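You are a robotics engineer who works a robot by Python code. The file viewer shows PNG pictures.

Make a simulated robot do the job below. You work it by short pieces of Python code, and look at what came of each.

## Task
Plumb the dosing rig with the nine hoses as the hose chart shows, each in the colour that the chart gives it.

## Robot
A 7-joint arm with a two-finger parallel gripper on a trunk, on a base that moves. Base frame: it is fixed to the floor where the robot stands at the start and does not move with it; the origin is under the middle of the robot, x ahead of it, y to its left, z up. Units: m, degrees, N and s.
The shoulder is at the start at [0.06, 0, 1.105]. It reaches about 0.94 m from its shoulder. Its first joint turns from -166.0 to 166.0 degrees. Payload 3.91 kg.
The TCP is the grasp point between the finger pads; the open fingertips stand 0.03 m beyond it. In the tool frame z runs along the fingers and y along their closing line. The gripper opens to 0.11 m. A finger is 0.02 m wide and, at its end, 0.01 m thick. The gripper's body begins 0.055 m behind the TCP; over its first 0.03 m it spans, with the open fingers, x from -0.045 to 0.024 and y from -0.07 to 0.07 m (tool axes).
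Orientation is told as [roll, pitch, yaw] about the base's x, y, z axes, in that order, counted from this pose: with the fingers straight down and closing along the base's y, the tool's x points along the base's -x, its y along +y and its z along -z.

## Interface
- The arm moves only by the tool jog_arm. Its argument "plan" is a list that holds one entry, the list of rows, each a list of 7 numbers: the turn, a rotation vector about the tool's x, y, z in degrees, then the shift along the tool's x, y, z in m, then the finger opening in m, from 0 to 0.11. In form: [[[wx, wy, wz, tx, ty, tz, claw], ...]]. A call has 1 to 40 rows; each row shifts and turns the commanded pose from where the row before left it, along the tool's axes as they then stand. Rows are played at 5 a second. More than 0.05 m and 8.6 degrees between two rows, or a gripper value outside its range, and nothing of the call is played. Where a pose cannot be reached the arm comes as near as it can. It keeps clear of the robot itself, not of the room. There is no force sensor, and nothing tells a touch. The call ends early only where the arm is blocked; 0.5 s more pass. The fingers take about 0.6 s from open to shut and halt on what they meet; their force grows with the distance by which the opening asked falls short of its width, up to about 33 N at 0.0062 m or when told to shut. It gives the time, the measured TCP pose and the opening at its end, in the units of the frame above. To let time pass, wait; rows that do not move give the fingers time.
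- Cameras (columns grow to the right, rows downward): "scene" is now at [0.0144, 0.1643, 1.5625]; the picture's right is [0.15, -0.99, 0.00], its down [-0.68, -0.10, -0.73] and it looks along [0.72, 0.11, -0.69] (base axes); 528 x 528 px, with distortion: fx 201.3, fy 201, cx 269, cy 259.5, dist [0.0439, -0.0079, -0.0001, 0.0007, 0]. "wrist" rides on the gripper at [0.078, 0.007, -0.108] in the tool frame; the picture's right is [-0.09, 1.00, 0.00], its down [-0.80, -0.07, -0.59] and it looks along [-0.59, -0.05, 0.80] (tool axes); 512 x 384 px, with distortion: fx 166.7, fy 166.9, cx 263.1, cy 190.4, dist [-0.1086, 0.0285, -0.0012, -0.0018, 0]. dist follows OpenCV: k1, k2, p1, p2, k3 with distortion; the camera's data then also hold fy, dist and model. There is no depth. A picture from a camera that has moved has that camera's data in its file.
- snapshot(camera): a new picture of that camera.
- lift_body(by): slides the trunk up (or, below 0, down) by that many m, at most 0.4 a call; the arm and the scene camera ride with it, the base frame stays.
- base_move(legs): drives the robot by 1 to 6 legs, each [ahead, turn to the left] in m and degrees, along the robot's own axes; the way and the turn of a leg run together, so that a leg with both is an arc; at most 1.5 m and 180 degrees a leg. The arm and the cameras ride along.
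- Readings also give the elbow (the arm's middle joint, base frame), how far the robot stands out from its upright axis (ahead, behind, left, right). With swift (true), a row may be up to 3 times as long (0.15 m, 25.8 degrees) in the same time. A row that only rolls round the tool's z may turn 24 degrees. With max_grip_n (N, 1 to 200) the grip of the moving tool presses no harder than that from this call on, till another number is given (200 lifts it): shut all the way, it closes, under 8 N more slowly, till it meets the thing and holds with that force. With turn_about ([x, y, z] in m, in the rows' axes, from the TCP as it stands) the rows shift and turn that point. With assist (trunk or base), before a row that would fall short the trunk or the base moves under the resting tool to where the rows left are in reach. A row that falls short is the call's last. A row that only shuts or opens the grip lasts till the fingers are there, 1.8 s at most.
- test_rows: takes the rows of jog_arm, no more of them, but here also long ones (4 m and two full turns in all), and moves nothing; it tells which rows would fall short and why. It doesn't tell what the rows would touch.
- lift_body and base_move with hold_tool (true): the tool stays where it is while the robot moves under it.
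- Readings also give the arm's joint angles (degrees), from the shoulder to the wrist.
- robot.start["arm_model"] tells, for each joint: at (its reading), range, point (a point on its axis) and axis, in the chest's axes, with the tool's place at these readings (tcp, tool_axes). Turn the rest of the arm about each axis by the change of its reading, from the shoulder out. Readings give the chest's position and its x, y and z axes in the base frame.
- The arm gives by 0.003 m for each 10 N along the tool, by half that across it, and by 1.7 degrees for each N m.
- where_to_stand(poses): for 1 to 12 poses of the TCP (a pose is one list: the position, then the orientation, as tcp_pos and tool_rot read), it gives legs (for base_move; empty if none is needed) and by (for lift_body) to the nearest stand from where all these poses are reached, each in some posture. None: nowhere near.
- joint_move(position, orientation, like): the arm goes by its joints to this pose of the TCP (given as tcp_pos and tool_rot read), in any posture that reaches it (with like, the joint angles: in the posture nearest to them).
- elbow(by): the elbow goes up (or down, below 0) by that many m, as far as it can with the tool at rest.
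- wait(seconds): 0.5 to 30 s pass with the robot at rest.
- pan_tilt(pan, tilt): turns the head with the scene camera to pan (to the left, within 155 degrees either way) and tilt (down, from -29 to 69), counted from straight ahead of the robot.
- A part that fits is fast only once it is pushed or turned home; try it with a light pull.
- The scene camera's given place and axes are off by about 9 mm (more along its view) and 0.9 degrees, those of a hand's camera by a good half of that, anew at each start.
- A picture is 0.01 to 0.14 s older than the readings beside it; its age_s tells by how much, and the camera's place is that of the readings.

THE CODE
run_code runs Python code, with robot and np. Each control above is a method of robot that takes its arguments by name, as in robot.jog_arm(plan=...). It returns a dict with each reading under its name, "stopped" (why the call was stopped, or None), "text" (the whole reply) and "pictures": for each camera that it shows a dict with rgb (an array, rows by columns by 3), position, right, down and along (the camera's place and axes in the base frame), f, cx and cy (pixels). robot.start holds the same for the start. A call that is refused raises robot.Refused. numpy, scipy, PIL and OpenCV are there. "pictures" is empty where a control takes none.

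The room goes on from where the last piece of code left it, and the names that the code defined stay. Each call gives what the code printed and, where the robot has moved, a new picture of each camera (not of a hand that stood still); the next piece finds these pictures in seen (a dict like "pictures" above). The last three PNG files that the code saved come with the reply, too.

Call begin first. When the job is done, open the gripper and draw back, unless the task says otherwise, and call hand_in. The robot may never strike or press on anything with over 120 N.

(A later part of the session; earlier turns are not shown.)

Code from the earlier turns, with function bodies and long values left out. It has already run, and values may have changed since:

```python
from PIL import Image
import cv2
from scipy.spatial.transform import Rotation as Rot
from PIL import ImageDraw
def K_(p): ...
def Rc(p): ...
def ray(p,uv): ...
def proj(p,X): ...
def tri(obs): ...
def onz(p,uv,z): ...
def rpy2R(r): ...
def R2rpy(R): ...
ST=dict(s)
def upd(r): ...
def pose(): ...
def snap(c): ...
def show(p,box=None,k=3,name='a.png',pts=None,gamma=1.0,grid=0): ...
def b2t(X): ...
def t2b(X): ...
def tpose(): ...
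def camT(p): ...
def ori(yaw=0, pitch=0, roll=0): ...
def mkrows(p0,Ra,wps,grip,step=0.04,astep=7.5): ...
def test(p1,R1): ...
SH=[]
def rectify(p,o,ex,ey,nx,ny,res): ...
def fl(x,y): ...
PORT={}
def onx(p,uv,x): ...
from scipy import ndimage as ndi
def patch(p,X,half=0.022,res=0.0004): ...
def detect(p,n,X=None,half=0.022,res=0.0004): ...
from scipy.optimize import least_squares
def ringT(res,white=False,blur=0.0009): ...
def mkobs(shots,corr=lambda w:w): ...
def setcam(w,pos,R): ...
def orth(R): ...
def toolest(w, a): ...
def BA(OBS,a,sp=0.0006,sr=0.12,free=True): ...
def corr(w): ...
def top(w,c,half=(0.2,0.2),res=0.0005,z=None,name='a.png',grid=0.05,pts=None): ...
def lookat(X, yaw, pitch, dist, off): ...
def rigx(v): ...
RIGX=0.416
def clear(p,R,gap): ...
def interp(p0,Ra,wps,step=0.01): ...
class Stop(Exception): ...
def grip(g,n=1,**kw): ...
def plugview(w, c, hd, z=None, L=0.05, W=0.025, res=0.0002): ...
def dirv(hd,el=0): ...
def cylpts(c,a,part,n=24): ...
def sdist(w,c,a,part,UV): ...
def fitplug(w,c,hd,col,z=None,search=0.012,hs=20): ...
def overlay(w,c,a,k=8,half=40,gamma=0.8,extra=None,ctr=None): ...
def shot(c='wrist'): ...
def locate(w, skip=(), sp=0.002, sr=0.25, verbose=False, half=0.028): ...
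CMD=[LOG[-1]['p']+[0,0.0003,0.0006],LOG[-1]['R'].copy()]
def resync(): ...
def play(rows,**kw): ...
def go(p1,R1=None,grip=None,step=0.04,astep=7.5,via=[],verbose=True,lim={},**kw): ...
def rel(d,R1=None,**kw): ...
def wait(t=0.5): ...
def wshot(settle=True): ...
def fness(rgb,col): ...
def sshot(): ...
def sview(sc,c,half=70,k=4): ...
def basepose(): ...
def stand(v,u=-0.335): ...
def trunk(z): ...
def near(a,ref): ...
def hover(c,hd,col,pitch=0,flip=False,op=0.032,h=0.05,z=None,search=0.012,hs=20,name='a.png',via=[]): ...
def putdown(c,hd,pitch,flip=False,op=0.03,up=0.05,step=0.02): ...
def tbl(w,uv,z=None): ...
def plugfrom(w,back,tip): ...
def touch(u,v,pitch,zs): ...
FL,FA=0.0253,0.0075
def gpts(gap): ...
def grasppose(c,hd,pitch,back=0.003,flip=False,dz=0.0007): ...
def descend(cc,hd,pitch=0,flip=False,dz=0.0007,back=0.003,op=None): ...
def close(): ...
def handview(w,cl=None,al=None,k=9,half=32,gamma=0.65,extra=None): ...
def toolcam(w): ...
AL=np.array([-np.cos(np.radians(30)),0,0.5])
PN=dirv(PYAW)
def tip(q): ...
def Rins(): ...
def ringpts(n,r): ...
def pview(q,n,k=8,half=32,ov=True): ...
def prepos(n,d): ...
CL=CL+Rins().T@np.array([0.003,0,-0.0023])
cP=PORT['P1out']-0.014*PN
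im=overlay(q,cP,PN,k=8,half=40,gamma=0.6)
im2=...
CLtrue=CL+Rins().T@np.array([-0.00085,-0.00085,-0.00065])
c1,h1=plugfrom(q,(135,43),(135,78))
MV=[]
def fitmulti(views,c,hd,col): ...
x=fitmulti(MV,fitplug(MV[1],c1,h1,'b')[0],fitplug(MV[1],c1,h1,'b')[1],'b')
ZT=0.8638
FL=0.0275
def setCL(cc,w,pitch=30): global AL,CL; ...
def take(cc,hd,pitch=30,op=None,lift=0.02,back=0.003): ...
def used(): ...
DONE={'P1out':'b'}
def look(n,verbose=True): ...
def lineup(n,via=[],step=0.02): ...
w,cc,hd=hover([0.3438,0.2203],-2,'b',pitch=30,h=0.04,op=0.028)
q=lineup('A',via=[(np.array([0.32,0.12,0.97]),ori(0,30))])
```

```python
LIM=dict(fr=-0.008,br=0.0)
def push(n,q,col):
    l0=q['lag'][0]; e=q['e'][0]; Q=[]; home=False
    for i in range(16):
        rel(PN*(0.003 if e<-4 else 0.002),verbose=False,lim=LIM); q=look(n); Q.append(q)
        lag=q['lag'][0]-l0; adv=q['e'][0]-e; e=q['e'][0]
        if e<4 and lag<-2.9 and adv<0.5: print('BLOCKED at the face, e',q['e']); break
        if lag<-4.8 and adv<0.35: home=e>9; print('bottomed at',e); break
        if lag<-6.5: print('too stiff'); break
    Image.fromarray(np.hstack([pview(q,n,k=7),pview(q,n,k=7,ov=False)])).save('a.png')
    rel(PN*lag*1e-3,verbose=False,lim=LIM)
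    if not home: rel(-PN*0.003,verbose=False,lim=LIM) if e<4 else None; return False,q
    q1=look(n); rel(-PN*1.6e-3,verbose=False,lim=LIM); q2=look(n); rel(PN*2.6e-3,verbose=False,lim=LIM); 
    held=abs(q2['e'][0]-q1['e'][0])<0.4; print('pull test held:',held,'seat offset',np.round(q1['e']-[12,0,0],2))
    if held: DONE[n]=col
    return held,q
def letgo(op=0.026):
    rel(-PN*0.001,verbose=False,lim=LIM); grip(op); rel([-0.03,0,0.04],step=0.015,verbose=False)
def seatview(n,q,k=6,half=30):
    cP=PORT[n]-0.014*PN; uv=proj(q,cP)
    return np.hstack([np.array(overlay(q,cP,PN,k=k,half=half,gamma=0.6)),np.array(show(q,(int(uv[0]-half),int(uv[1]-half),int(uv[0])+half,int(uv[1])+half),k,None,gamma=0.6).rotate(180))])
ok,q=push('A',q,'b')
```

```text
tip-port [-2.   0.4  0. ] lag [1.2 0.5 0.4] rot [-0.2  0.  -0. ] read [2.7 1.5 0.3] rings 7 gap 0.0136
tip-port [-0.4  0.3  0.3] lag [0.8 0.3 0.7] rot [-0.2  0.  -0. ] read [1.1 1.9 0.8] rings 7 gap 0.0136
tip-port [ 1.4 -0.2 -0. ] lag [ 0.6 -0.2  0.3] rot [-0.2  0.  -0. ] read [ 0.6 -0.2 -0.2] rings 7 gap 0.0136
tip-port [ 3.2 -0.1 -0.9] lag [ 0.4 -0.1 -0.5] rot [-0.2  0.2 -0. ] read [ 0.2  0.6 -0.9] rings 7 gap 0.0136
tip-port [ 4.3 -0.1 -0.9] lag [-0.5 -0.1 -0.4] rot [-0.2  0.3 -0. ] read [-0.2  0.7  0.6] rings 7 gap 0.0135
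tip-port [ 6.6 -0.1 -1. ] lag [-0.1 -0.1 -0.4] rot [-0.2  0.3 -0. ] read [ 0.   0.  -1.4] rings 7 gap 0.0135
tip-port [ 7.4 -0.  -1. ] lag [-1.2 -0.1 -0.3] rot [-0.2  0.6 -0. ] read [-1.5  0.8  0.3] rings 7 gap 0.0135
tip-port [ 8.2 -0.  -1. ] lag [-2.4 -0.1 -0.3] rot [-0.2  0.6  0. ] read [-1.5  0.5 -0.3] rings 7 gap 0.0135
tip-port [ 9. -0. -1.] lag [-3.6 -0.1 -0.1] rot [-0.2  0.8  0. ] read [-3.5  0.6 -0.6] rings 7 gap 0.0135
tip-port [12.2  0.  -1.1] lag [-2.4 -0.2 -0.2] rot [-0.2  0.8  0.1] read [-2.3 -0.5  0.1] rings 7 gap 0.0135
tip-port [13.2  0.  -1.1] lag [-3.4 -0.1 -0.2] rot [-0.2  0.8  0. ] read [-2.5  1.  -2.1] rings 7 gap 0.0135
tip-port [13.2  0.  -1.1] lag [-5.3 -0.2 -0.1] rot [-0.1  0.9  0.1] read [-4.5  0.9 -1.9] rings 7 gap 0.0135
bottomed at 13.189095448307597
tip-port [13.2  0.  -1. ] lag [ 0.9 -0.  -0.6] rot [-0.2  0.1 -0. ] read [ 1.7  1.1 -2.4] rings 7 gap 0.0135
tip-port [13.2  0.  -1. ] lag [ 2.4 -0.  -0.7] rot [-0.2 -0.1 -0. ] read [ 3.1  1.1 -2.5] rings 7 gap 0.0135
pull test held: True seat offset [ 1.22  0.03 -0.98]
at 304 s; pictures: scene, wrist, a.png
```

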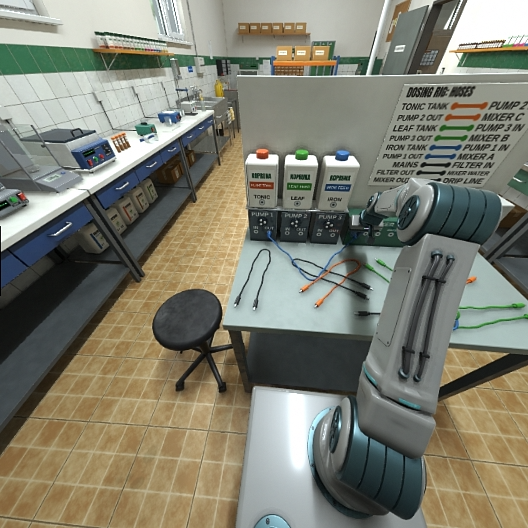

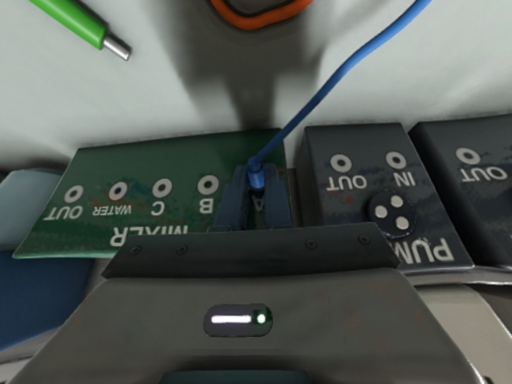

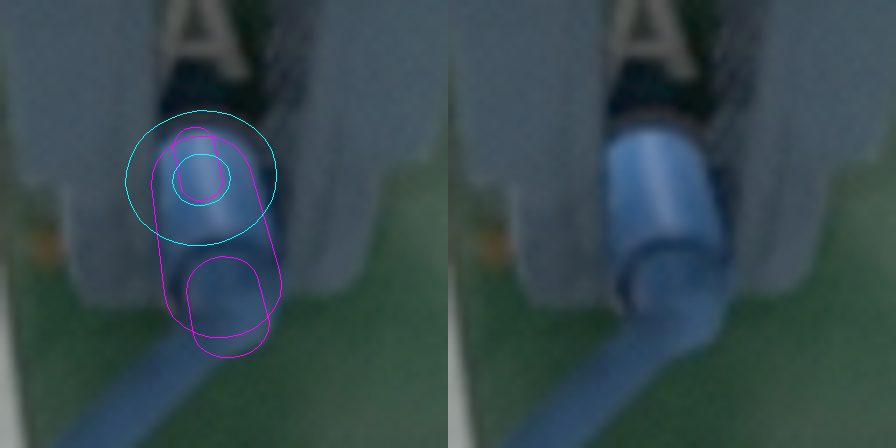

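```python
letgo()
def survey(c,yaw=0,h=1.06,half=(0.22,0.3),res=0.0006,name='a.png',pitch=0):
    go([c[0]+0.02,c[1],h],ori(yaw,pitch),grip=0.11,verbose=False); w=wshot(); top(w,c,half,res,name=name); return w
go([0.3,0.05,1.04],ori(0,15),verbose=False)
w=survey((0.2,0.18),h=1.08,half=(0.22,0.33))
```

```text
gap 0.0255
at 309 s; pictures: scene, wrist, a.png
```

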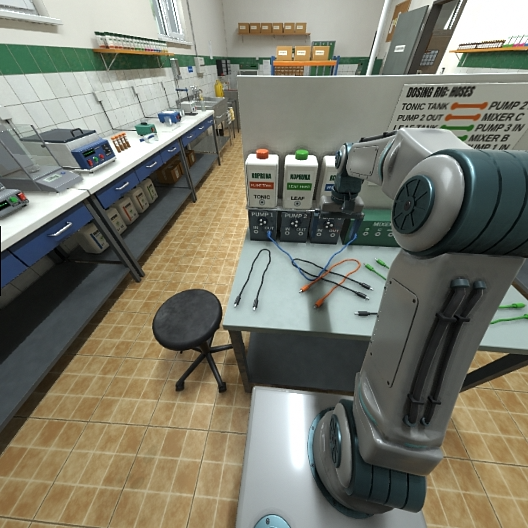

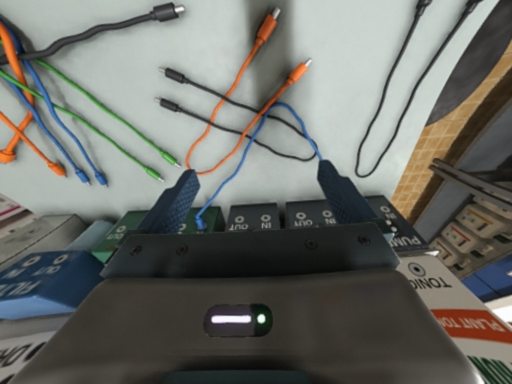

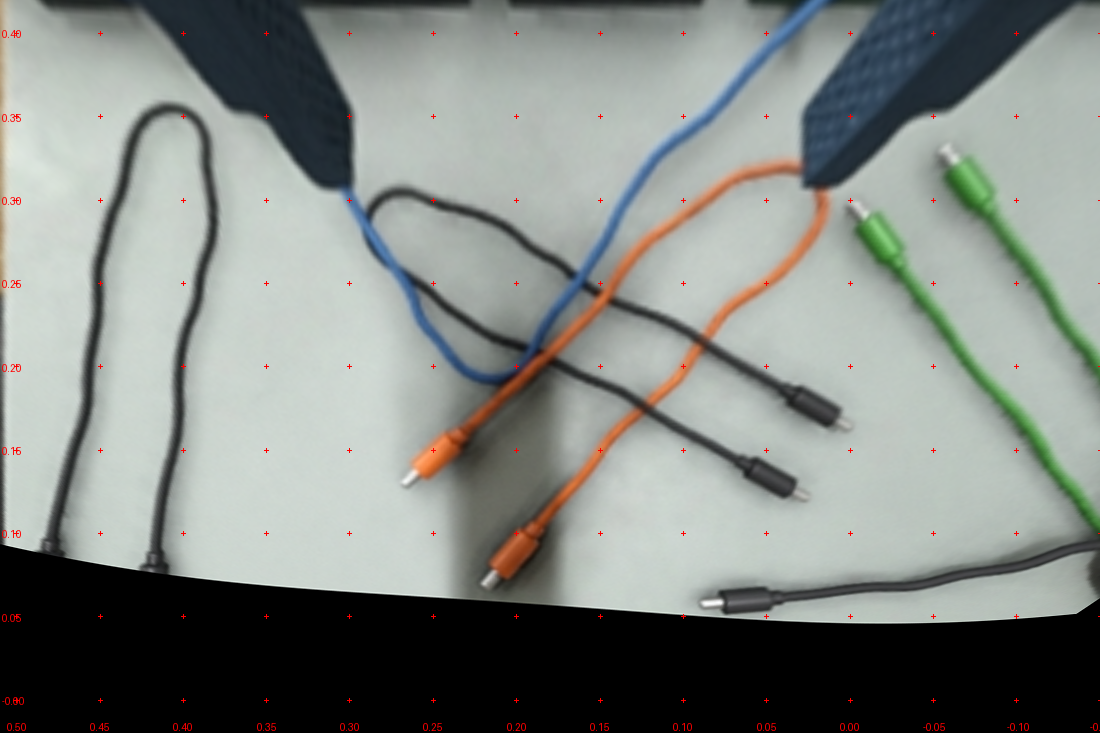

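```python
w,cc,hd=hover([0.134,0.048],-117,'k',pitch=0,flip=True,h=0.05,op=0.03)
descend(cc,hd,0,flip=True); close()
upd(robot.pan_tilt(pan=-5,tilt=48))
ims=[]
for P in ([0.10,-0.02,0.97],[0.06,-0.10,1.08],[0.06,-0.12,1.2]):
    go(P,step=0.015); wait(); sc=sshot(); ims.append(sview(sc,[0.2,0.08,0.92],70,4))
Image.fromarray(np.hstack(ims)).save('b.png')
```

```text
at [0.1351 0.0502 0.9418] err [-0.3 -0.5 -0.2] [ 0.2 -0.   0.2] gap 0.0303 q [ 24  17   8 115  -3  48 -78]
plug [0.1331 0.0508 0.8708] -118.0 q 0.88
at [0.1353 0.0529 0.8921] err [ 0.7 -0.5  0.1] [ 0.2 -0.   0.4] gap 0.0303 q [ 23  22   8 118  -4  41 -76]
gap 0.0134
at [ 0.1018 -0.021   0.9715] err [ 1.8 -1.   1.5] [ 0.2 -0.   0.3] gap 0.0134 q [ 33  14   6 114  -2  52 -89]
at [ 0.0607 -0.0997  1.0795] err [ 0.7  0.3 -0.5] [ 0.2 -0.1  0.4] gap 0.0134 q [  40    9    1  101    0   70 -102]
at [ 0.0609 -0.1208  1.1996] err [ 0.9 -0.8 -0.4] [0.1 0.  0.3] gap 0.0134 q [  41   10    0   80    0   90 -104]
at 324 s; pictures: scene, wrist, a.png, b.png
```

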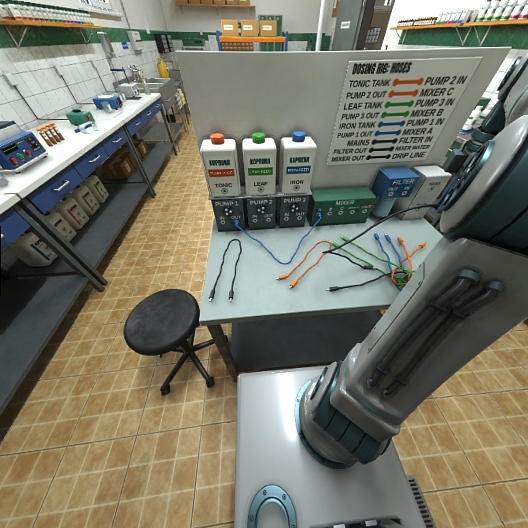

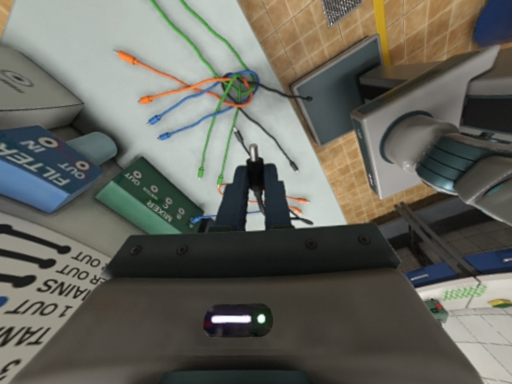

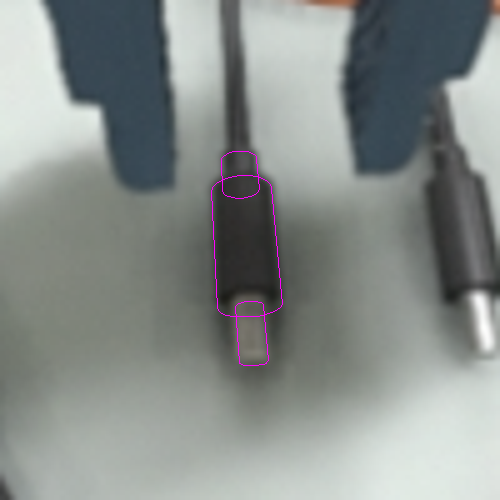

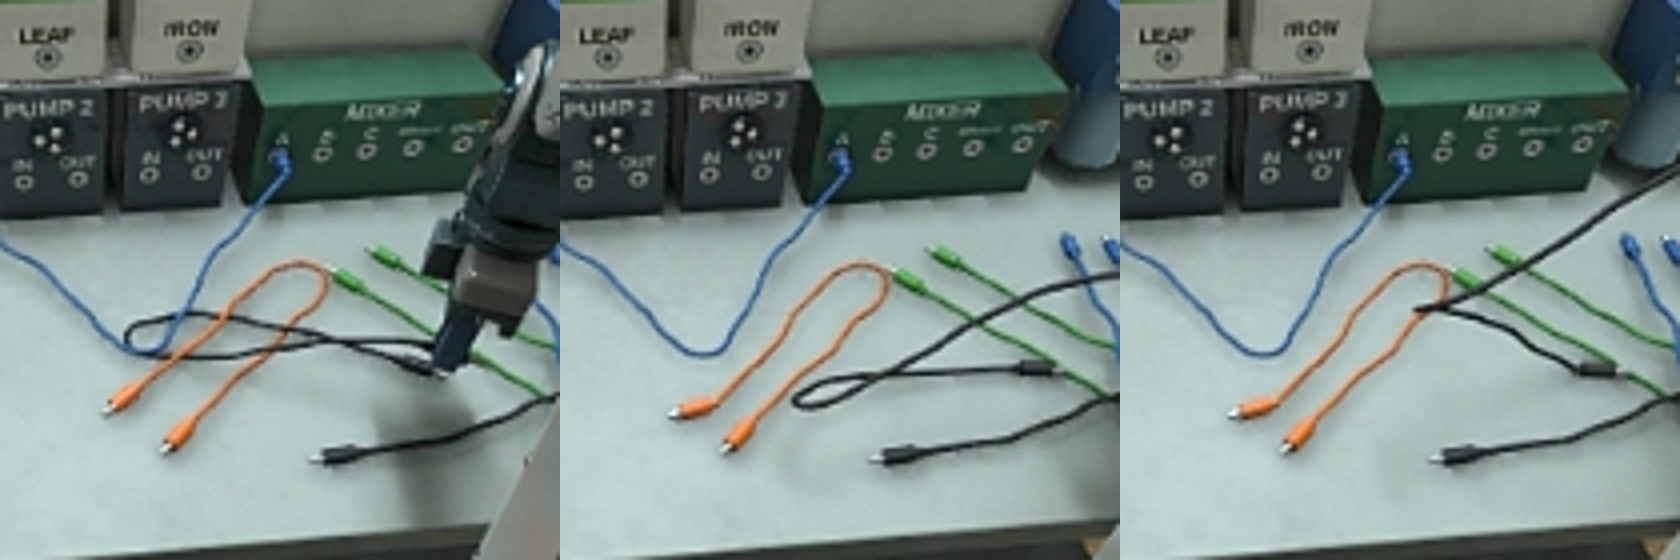

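```python
upd(robot.pan_tilt(pan=5,tilt=40))
ims=[]
for P,R_ in (([0.10,-0.04,1.33],None),([0.10,0.0,1.47],None),([0.09,0.33,1.47],ori(5,0))):
    go(P,R_,step=0.02,astep=4,assist='trunk'); wait(1); sc=sshot(); ims.append(sview(sc,[0.15,0.2,1.1],110,2.5))
Image.fromarray(np.hstack(ims)).save('b.png'); print(ST['chest position'])
```

```text
at [ 0.1011 -0.0391  1.3304] err [1.1 0.9 0.4] [ 0.2 -0.   0.2] gap 0.0134 q [ 32  14   4  52  -1 114 -92]
  >> moved under the tool (ahead, left, up): [0.0, 0.0, 0.15]
at [ 0.1016 -0.0004  1.4695] err [ 1.6 -0.4 -0.5] [ 0.1 -0.   0.4] gap 0.0134 q [ 29  10   6  59  -1 111 -87]
at [0.0902 0.33   1.4687] err [ 0.2  0.  -1.3] [ 0.  -0.1  0.4] gap 0.0134 q [ -3   7  24  64  -3 109  20]
[0.1052, 0.2181, 1.1479]
at 340 s; pictures: scene, wrist, b.png
```

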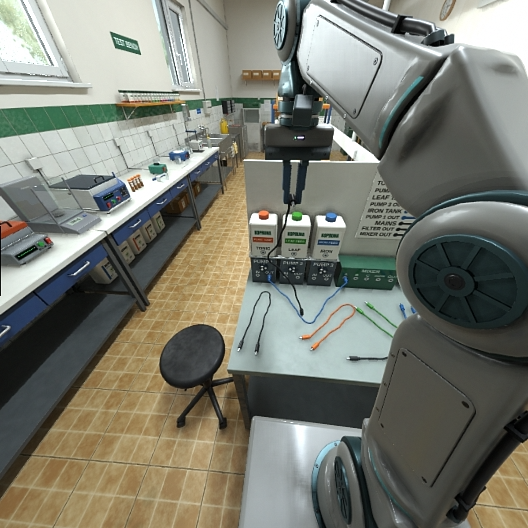

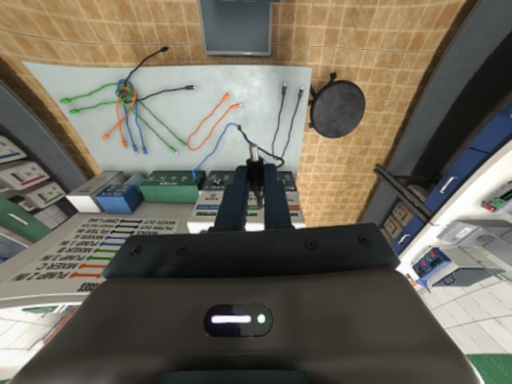

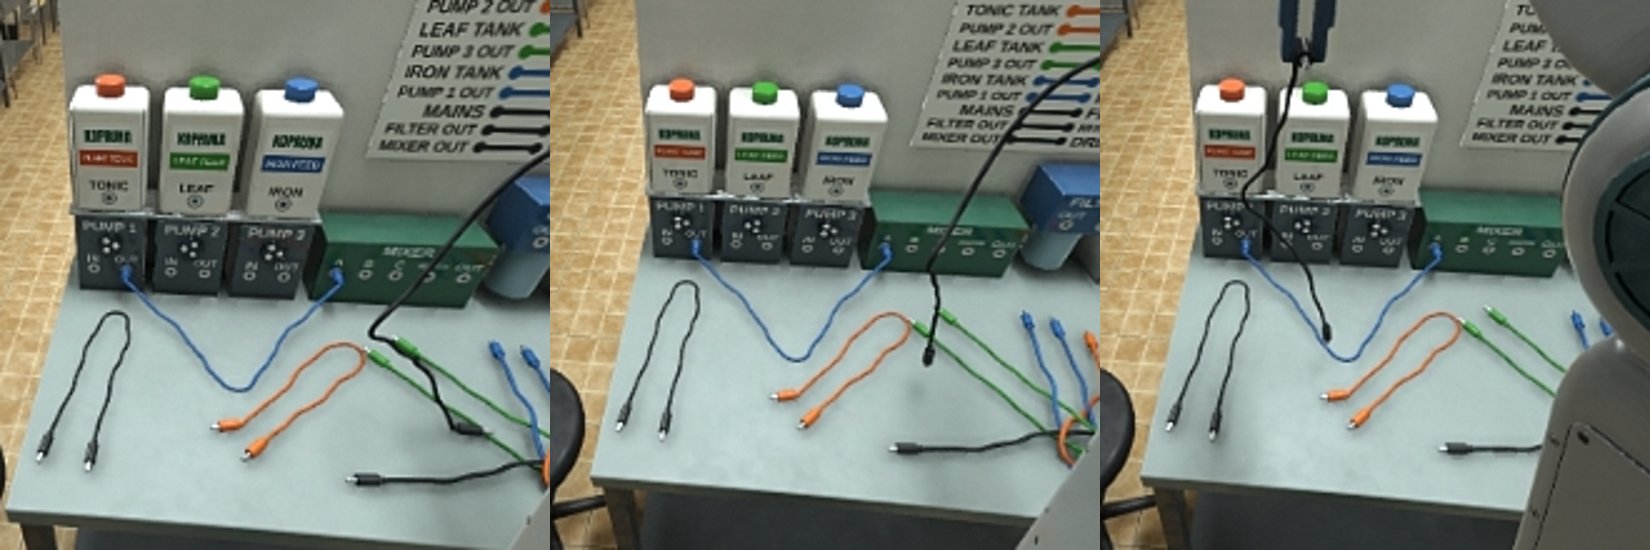

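```python
ims=[]
for P,R_ in (([0.03,0.33,1.40],ori(5,0)),([0.04,0.33,1.2],ori(10,0)),([0.05,0.34,1.03],ori(10,0))):
    go(P,R_,step=0.02,astep=4,assist='trunk'); wait(1); sc=sshot(); ims.append(sview(sc,[0.15,0.3,1.0],70,4))
Image.fromarray(np.hstack(ims)).save('b.png')
```

```text
at [0.0304 0.3299 1.3987] err [ 0.4 -0.1 -1.3] [ 0.1  0.1 -0. ] gap 0.0134 q [-1 -7 22 90  3 96 18]
at [0.041  0.3304 1.1986] err [ 1.   0.4 -1.4] [-0.1 -0.1  0.1] gap 0.0134 q [ -3  -3  23 120   1  63  14]
at [0.0495 0.3395 1.0276] err [-0.5 -0.5 -2.4] [-0.1 -0.1  0.1] gap 0.0134 q [ -8  16  21 131 -11  34  27]
at 351 s; pictures: scene, wrist, b.png
```

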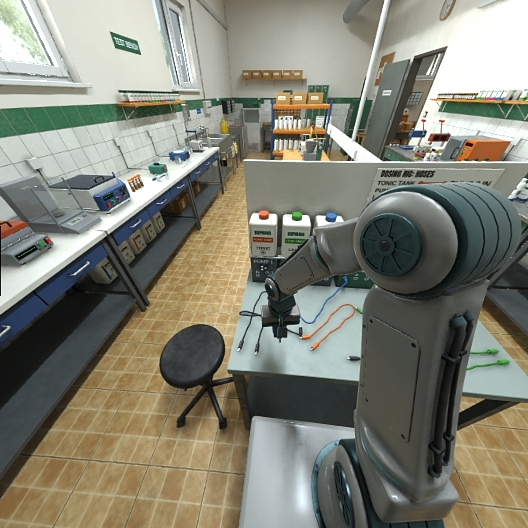

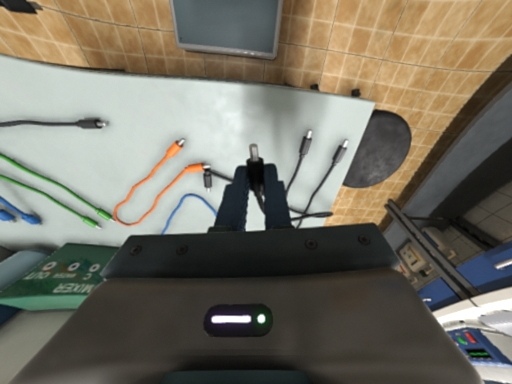

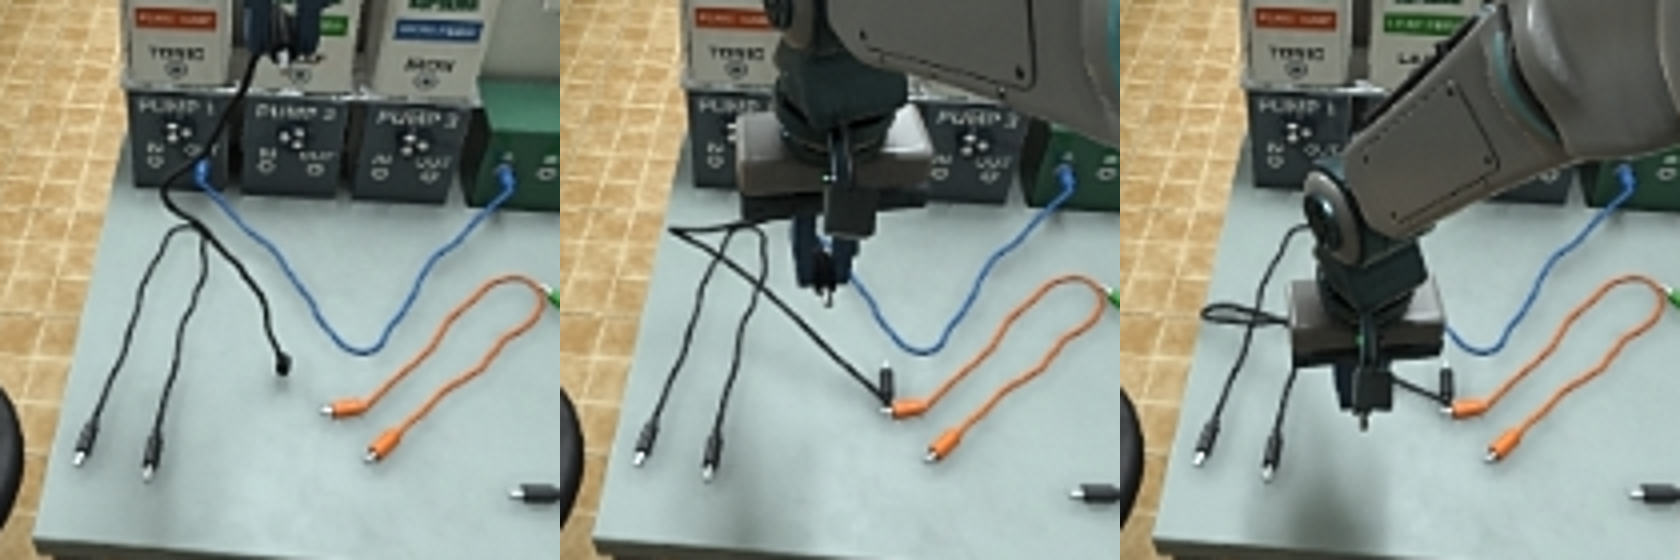

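```python
def putdown(c,hd,pitch,flip=False,op=0.03,up=0.05,step=0.02):
    p_,R_=grasppose([c[0],c[1],ZT+0.007],hd,pitch,flip=flip,dz=0.002)
    go(p_,R_,via=[(p_+[0,0,0.015],R_)],step=step); grip(op); rel([0,0,up],step=0.02,verbose=False)
trunk(1.0)
go([0.05,0.36,0.93],ori(20,0),step=0.015); w=wshot(); top(w,(0.1,0.33),(0.13,0.2),0.0008,name='b.png')
putdown([0.05,0.36],-160,0,flip=True)
w=survey((0.2,0.25),h=1.08,half=(0.22,0.3))
```

```text
chest z 1.0011 tcp [0.0499 0.3399 1.0286]
at [0.0487 0.3595 0.9305] err [-1.3 -0.5  0.5] [-0.   0.3 -0.2] gap 0.0134 q [ -2  12  30 127  -9  43  18]
at [0.0513 0.362  0.8931] err [-1.5  1.  -0.2] [ 0.1  0.4 -0.3] gap 0.0134 q [ -7  17  26 128 -12  37  20]
gap 0.0306
at 361 s; pictures: scene, wrist, b.png, a.png
```

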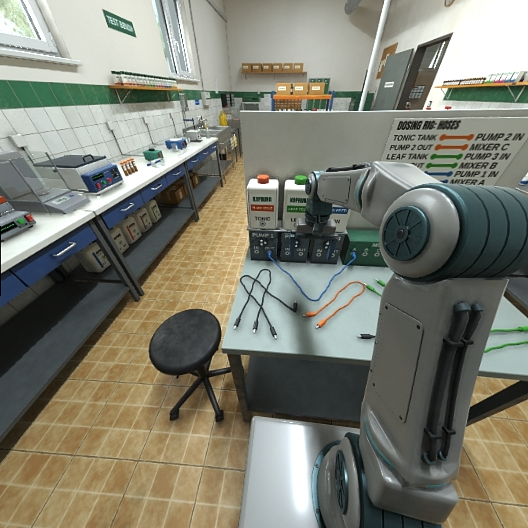

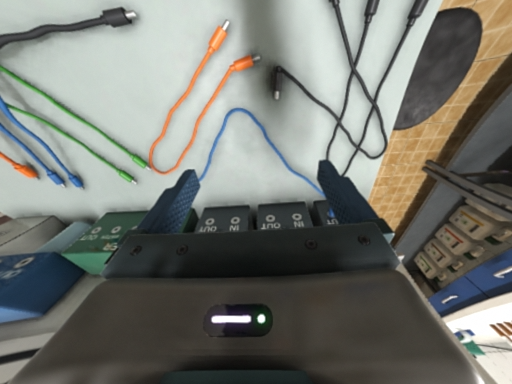

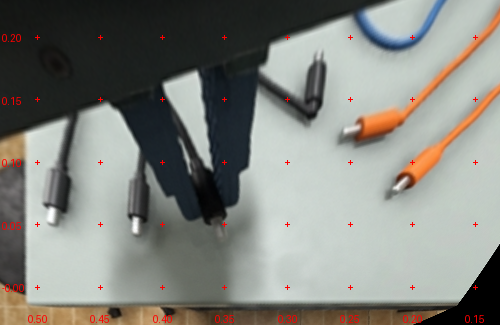

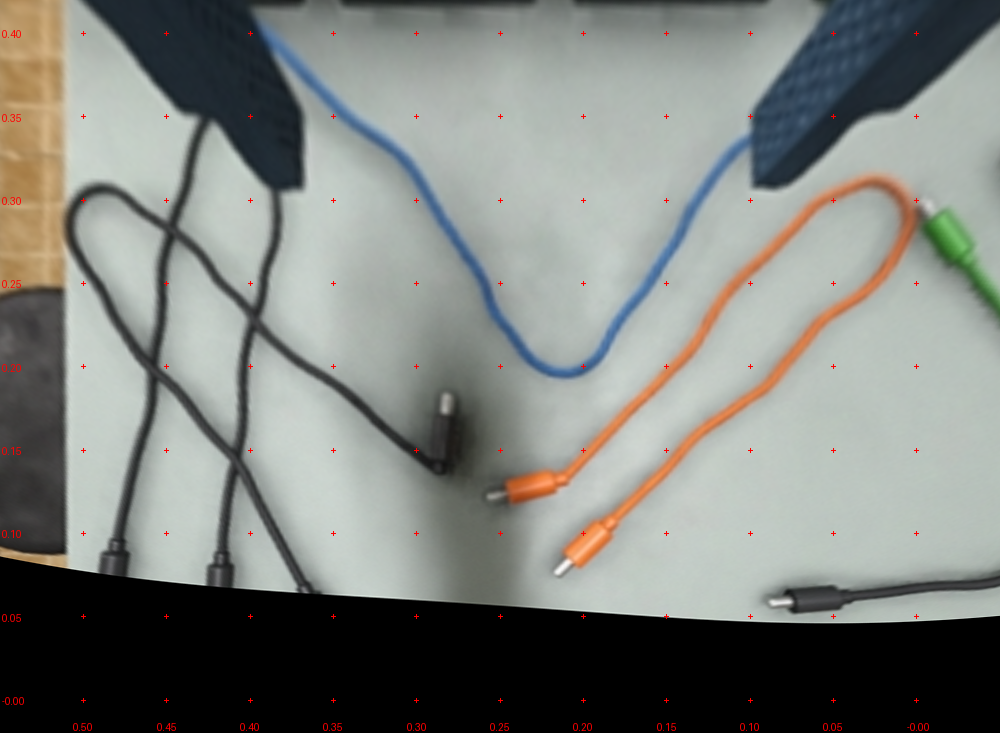

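```python
w,cc,hd=hover([0.128,0.232],100,'o',pitch=30,h=0.04,op=0.028,via=[(np.array([0.13,0.22,1.0]),ori(100,30))])
take(cc,hd)
ims=[]
for P,R_ in (([0.16,0.22,1.1],ori(80,30)),([0.28,0.2,1.18],ori(0,30)),([0.33,0.257,1.0],ori(0,30))):
    go(P,R_,step=0.02,astep=4); wait(); sc=sshot(); ims.append(sview(sc,[0.2,0.15,0.95],70,4))
Image.fromarray(np.hstack(ims)).save('c.png')
```

```text
at [0.1313 0.2181 0.931 ] err [ 0.6  1.2 -1.1] [ 0.2 -0.1  0.1] gap 0.0283 q [  37   24   34  118   21   52 -118]
plug [0.1272 0.23   0.8708] 106.8 q 0.79
at [0.132  0.2168 0.8912] err [0.7 0.6 0.5] [ 0.3  0.2 -0. ] gap 0.0283 q [  35   30   34  117   16   50 -122]
touch lag 0.5
gap 0.0135
CL [-0.0012 -0.0004  0.0251] along 0.0136
at [0.1604 0.2194 1.0995] err [ 0.4 -0.6 -0.5] [-0.  0. -0.] gap 0.0134 q [ 38   8  33 105  28  68 -96]
at [0.2802 0.2003 1.1784] err [ 0.2  0.3 -1.6] [ 0.3  0.1 -0.1] gap 0.0131 q [17 11 24 88 -8 52  8]
at [0.3305 0.2582 0.9991] err [ 0.5  1.2 -0.9] [ 0.1 -0.  -0.1] gap 0.0133 q [  5  26  18  98 -25  30  28]
at 380 s; pictures: scene, wrist, a.png, b.png, c.png
```

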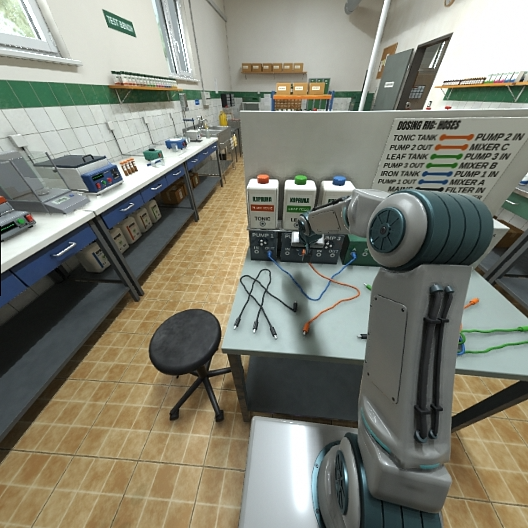

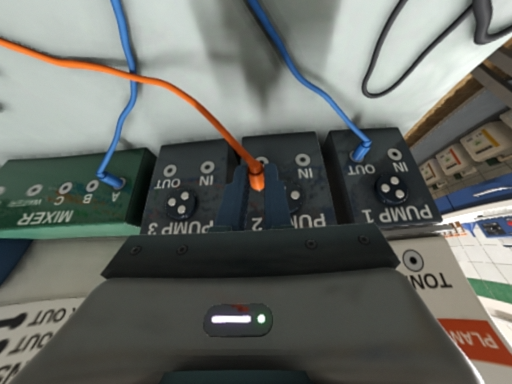

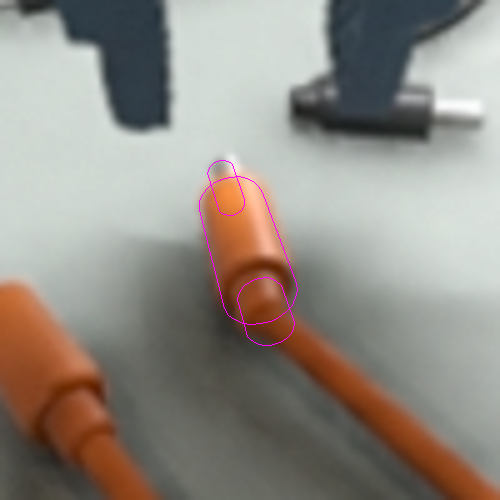

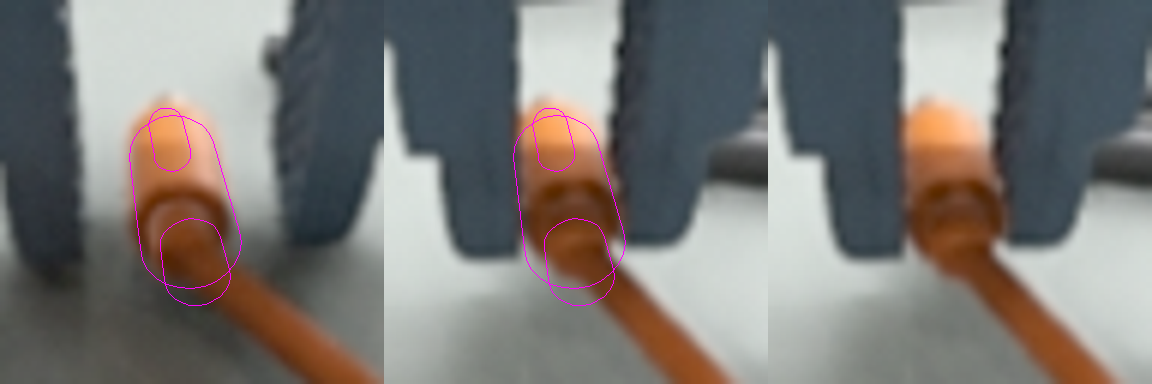

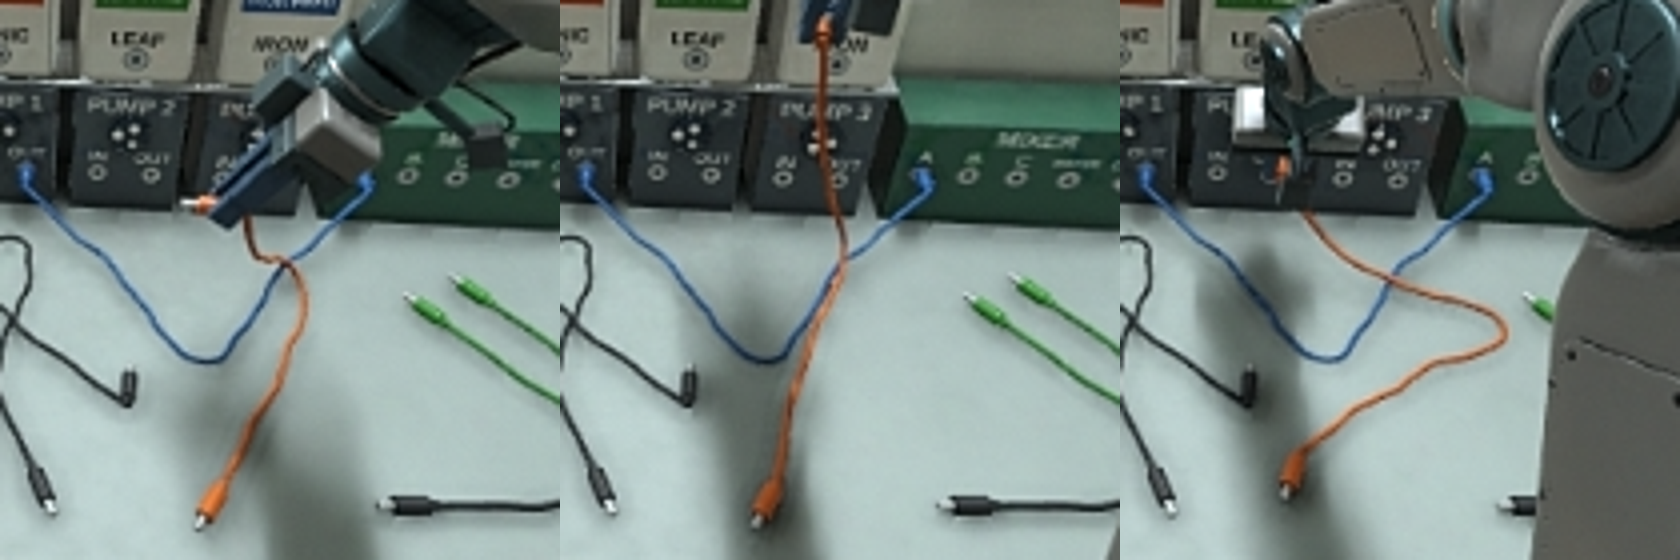

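```python
A0=np.array([-np.cos(np.radians(30)),0,0.5]); D0=np.array([0.5,0,np.cos(np.radians(30))])
def ridge(w,perp=0.0207):
    t=toolcam(w); s_=np.arange(-0.015,0.05,0.00025); out=0
    for y in (-0.0015,-0.0005,0.0005):
        X=s_[:,None]*A0+(perp-0.007)*D0+[0,y,0]; uv=proj(t,X).astype(np.float32)
        out=out+cv2.remap(w['rgb'].astype(np.float32),uv[None,:,0],uv[None,:,1],cv2.INTER_CUBIC)[0]/3
    return s_*1e3,out
def ridgeplot(ws):
    im=Image.new('RGB',(1300,200*len(ws)),'white'); d=ImageDraw.Draw(im)
    for i,w in enumerate(ws):
        s_,o=ridge(w); m=o.max()
        for x in range(-15,50,5): d.line([(x+15)*20,i*200,(x+15)*20,i*200+200],fill=(220,220,220)); d.text(((x+15)*20+2,i*200+20),str(x),fill='black')
        for j in range(len(s_)): d.rectangle([j*5,i*200,j*5+5,i*200+18],fill=tuple(int(255*(max(v,0)/m)**0.7) for v in o[j]))
        for c,cn in enumerate(('red','green','blue')): d.line([((x+15)*20,i*200+198-v/m*165) for x,v in zip(s_,o[:,c])],fill=cn)
    return im
wn=wshot()
held=[x for x in SH if x['cam']=='wrist' and 0.012<x['gap']<0.0145]
r1=[x for x in held if abs(x['tp'][1]-0.3975)<0.003 and x['tp'][2]>0.93][0]; r2=[x for x in held if abs(x['tp'][1]-0.033)<0.003 and x['tp'][2]>0.94][0]
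r3=held[-2]
ridgeplot([r1,r2,r3,wn]).save('a.png')
Image.fromarray(np.hstack([handview(x,k=6) for x in (r1,r2,r3,wn)])).save('b.png')
```

```text
at 380 s; pictures: scene, wrist, a.png, b.png
```

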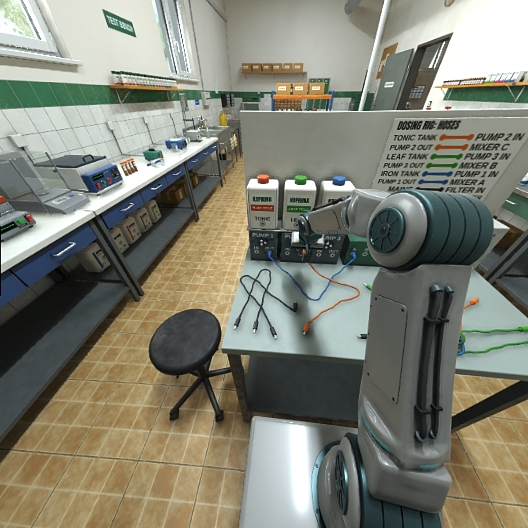

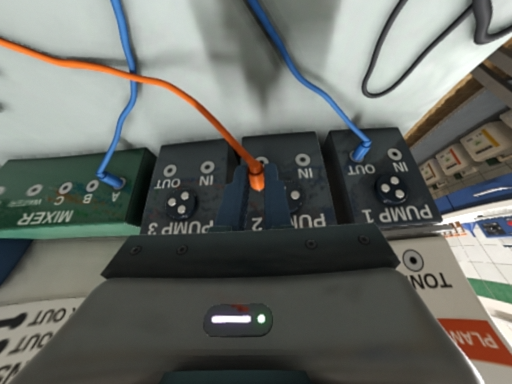

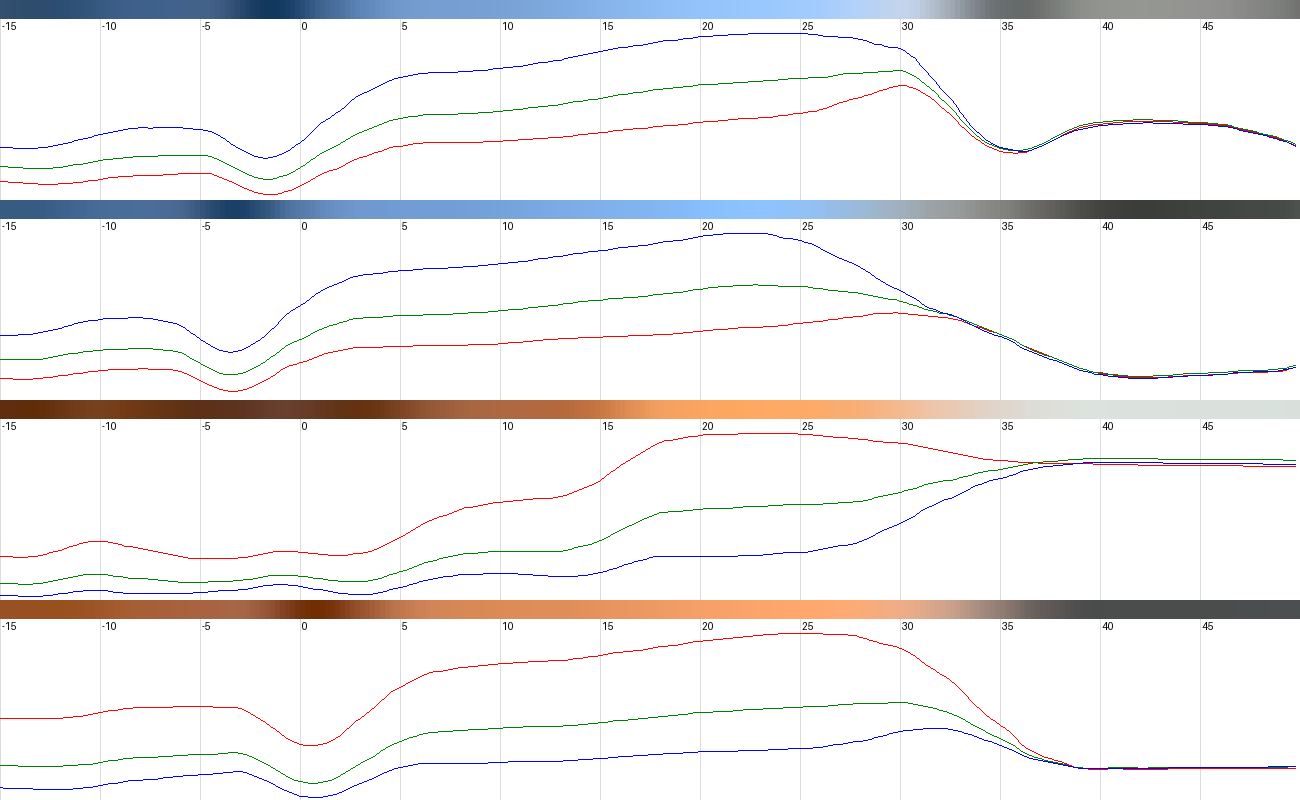

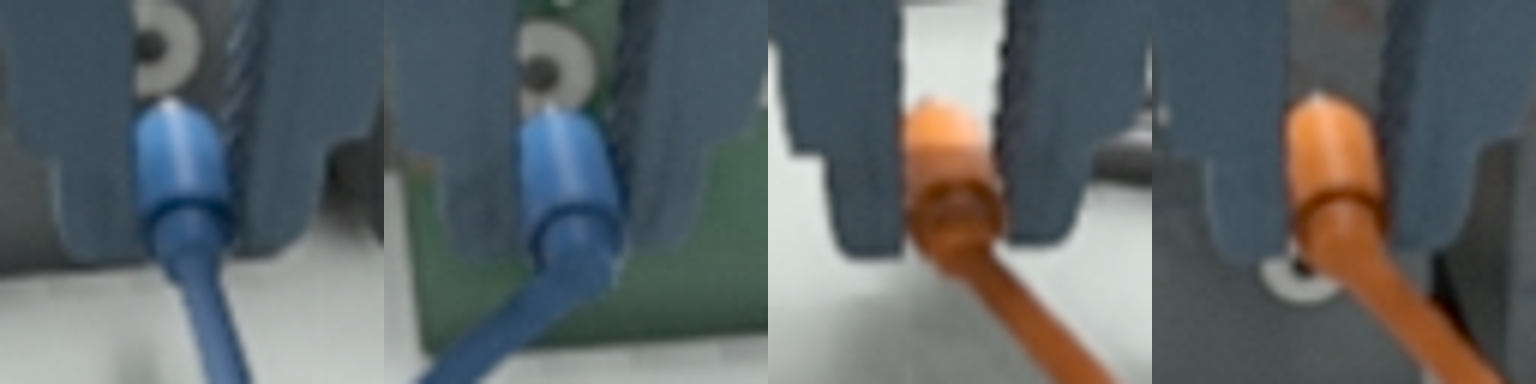

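```python
def edges(w,col):
    s_,o=ridge(w); L=ndi.gaussian_filter1d(o.sum(1),2); g=np.gradient(np.log(L+10)); m=(s_>-7)&(s_<10)
    dd=np.gradient(g); k=np.where(m)[0][dd[m].argmax()]; ring=s_[k]
    ch={'o':o[:,0]-o[:,2],'b':o[:,2]-o[:,0],'g':o[:,1]-o[:,2],'k':None}[col]; front=None
    if ch is not None:
        ref=ch[(s_>ring+18)&(s_<ring+25)].mean(); j=np.where((s_>ring+22)&(ch<ref/2))[0]; front=s_[j[0]] if len(j) else None
    return ring,front
print([edges(x,c) for x,c in((r1,'b'),(r2,'b'),(r3,'o'),(wn,'o'))])
def setap(app,prior=None,tilt=0.0):
    # app: apparent place of the barrel's middle (mm) for a plug 20.7 mm under the TCP
    global CL,AL
    prior=app if prior is None else prior
    dp=np.clip(-(app-prior)*2.2*0.36/(2.25+4.84*0.36),-0.7,0.7); al_=app+2.2*dp
    t=np.radians(30+tilt); AL=np.array([-np.cos(t),0,np.sin(t)])
    CL=al_*1e-3*A0+(20.7+dp)*1e-3*D0+[0,-0.0004,0]; print('along',round(al_,1),'perp',round(20.7+dp,1))
def push(n,q,col):
    l0=q['lag'][0]; e=q['e'][0]; home=False; log=[]
    for i in range(18):
        rel(PN*(0.003 if e<-4 else 0.002),verbose=False,lim=LIM); q=look(n,verbose=False)
        lag=q['lag'][0]-l0; adv=q['e'][0]-e; e=q['e'][0]; log.append(f'{e:.1f}/{lag:.1f}')
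        if e<4 and lag<-2.9 and adv<0.5: print('BLOCKED at the face, e',q['e']); break
        if lag<-(4.8 if e>10.5 else 5.8) and adv<0.35: home=e>10.5; print('bottomed at',round(e,1)); break
        if lag<-7: print('too stiff'); break
    print('depth/lag',' '.join(log),'rings',len(q['ob']),'gap',ST['finger_gap'])
    Image.fromarray(np.hstack([pview(q,n,k=6),pview(q,n,k=6,ov=False)])).save('a.png')
    rel(PN*lag*1e-3,verbose=False,lim=LIM)
    if not home:
        if e<4: rel(-PN*0.003,verbose=False,lim=LIM)
        return False,q
    q1=look(n,False); rel(-PN*1.6e-3,verbose=False,lim=LIM); q2=look(n,False); rel(PN*2.6e-3,verbose=False,lim=LIM)
    held=abs(q2['e'][0]-q1['e'][0])<0.4; print('pull test held:',held,'(moved',round(q2['e'][0]-q1['e'][0],2),'lag',round(q2['lag'][0]-l0,1),') seat offset',np.round(q1['e']-[12,0,0],2))
    if held: DONE[n]=col
    return held,q
setap(17.3,15)
q=lineup('P2out'); print(edges(q,'o'))
ok,q=push('P2out',q,'o'); print(edges(q,'o'))
```

```text
[(np.float64(-1.4999999999999876), np.float64(29.50000000000004)), (np.float64(-3.4999999999999893), np.float64(28.25000000000004)), (np.float64(3.250000000000017), np.float64(31.500000000000043)), (np.float64(0.5000000000000143), np.float64(32.00000000000004))]
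along 16.3 perp 20.2
at [0.3495 0.2588 0.9364] err [ 0.6  1.6 -2.2] [0.3 0.2 0.3] gap 0.0133 q [  1  32  14  97 -29  24  31]
tip-port [-24.9   0.5  -2.3] lag [ 0.1  0.4 -2.1] rot [0.2 0.2 0.1] read [ 0.7  1.4 -2. ] rings 4 gap 0.0133
tip-port [-5.2 -0.7 -0.4] lag [-0.  -0.2 -2.5] rot [0.2 0.2 0.1] read [-0.5  1.2 -3.4] rings 4 gap 0.0133
tip-port [-5.2  0.4  0.6] lag [-0.   0.3 -1.8] rot [0.2 0.2 0.1] read [ 0.2  1.2 -1.2] rings 4 gap 0.0133
tip-port [-5.2  0.4  0.5] lag [-0.   0.6 -1.5] rot [0.2 0.2 0.1] read [ 0.2  1.4 -0.9] rings 4 gap 0.0133
(np.float64(0.2500000000000141), np.float64(32.25000000000004))
bottomed at 12.2
depth/lag -2.3/-0.2 -0.3/-0.1 1.5/-0.4 2.6/-1.2 4.6/-1.1 5.5/-2.2 6.7/-3.0 7.9/-3.7 8.3/-5.3 11.7/-3.9 12.2/-5.5 12.2/-7.3 rings 4 gap 0.0133
pull test held: True (moved -0.01 lag 1.2 ) seat offset [0.17 0.38 0.16]
(np.float64(0.5000000000000143), np.float64(32.75000000000004))
at 400 s; pictures: scene, wrist, c.png, a.png
```

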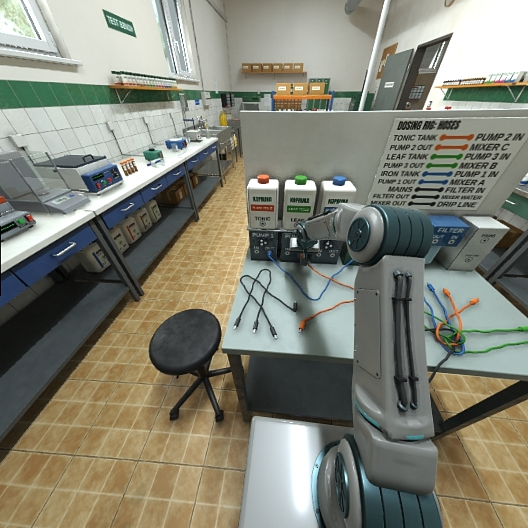

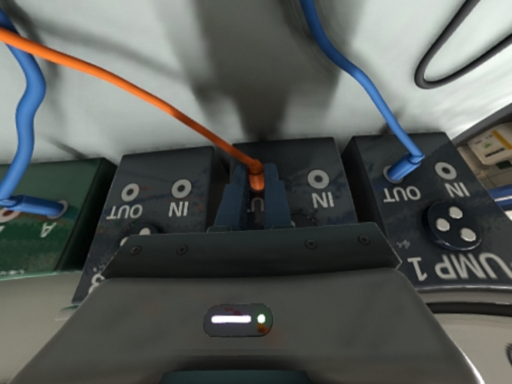

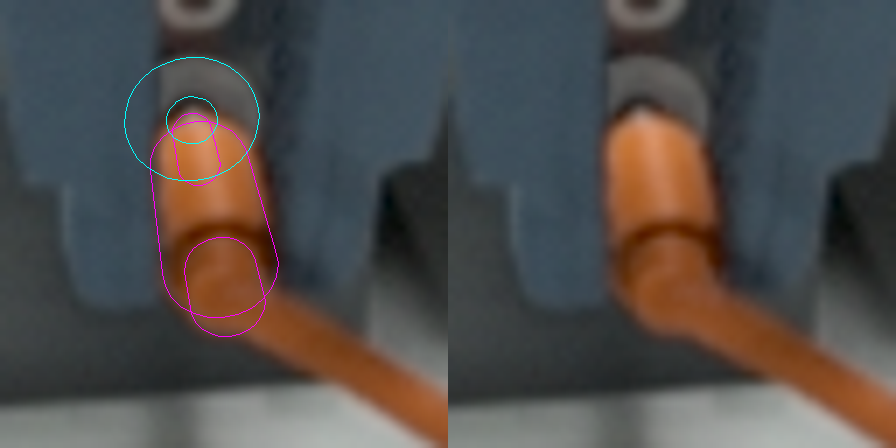

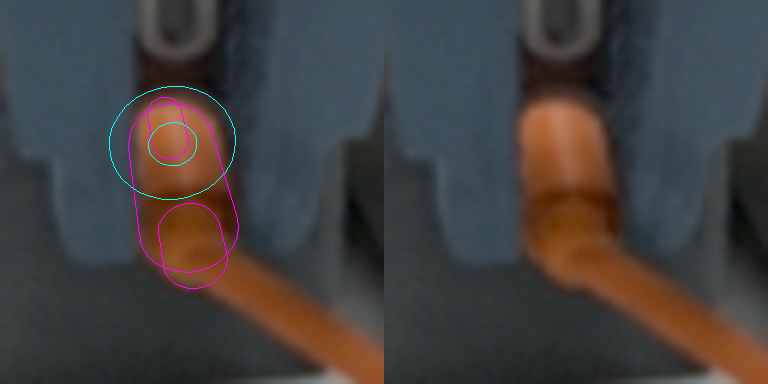

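```python
letgo(); CMD[0]=CMD[0]+[0,0.0003,-0.0018]
def push(n,q,col):
    l0=q['lag'][0]; e=q['e'][0]; home=False; log=[]
    for i in range(20):
        rel(PN*(0.003 if e<-4 else 0.002 if e<11 else 0.0012),verbose=False,lim=LIM); q=look(n,verbose=False)
        lag=q['lag'][0]-l0; adv=q['e'][0]-e; e=q['e'][0]; log.append(f'{e:.1f}/{lag:.1f}')
        if e<4 and lag<-2.9 and adv<0.5: print('BLOCKED at the face, e',q['e']); break
        if lag<-(5.0 if e>10.5 else 6.2) and adv<0.3: home=e>10.5; print('bottomed at',round(e,1)); break
        if lag<-7.5: print('too stiff'); break
    print('depth/lag',' '.join(log),'rings',len(q['ob']),'gap',ST['finger_gap'])
    Image.fromarray(np.hstack([pview(q,n,k=6),pview(q,n,k=6,ov=False)])).save('a.png')
    rel(PN*lag*1e-3,verbose=False,lim=LIM)
    if not home:
        if e<4: rel(-PN*0.003,verbose=False,lim=LIM)
        return False,q
    q1=look(n,False); rel(-PN*1.6e-3,verbose=False,lim=LIM); q2=look(n,False); rel(PN*2.6e-3,verbose=False,lim=LIM)
    held=abs(q2['e'][0]-q1['e'][0])<0.4; print('pull test held:',held,'(moved',round(q2['e'][0]-q1['e'][0],2),'lag',round(q2['lag'][0]-l0,1),') seat offset',np.round(q1['e']-[12,0,0],2))
    if held: DONE[n]=col
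    return held,q
def fness(rgb,col):
    a=rgb.astype(float)+4; r,g,b=a[...,0],a[...,1],a[...,2]
    if col=='o': return np.clip((r-b)/(r+b)/0.42,0,1)
    if col=='g': return np.clip((g-b)/(g+b)/0.33,0,1)
    if col=='b': return np.clip((b-r)/(b+r)/0.36,0,1)
    return np.clip((120-a.mean(-1))/50,0,1)*np.clip(1-(g-(r+b)/2-1.5)/4,0,1)
go([0.28,0.24,1.03],ori(0,15),verbose=False)
w=survey((0.16,0.18),h=1.04,half=(0.18,0.22))
```

```text
gap 0.0264
at 406 s; pictures: scene, wrist, a.png
```

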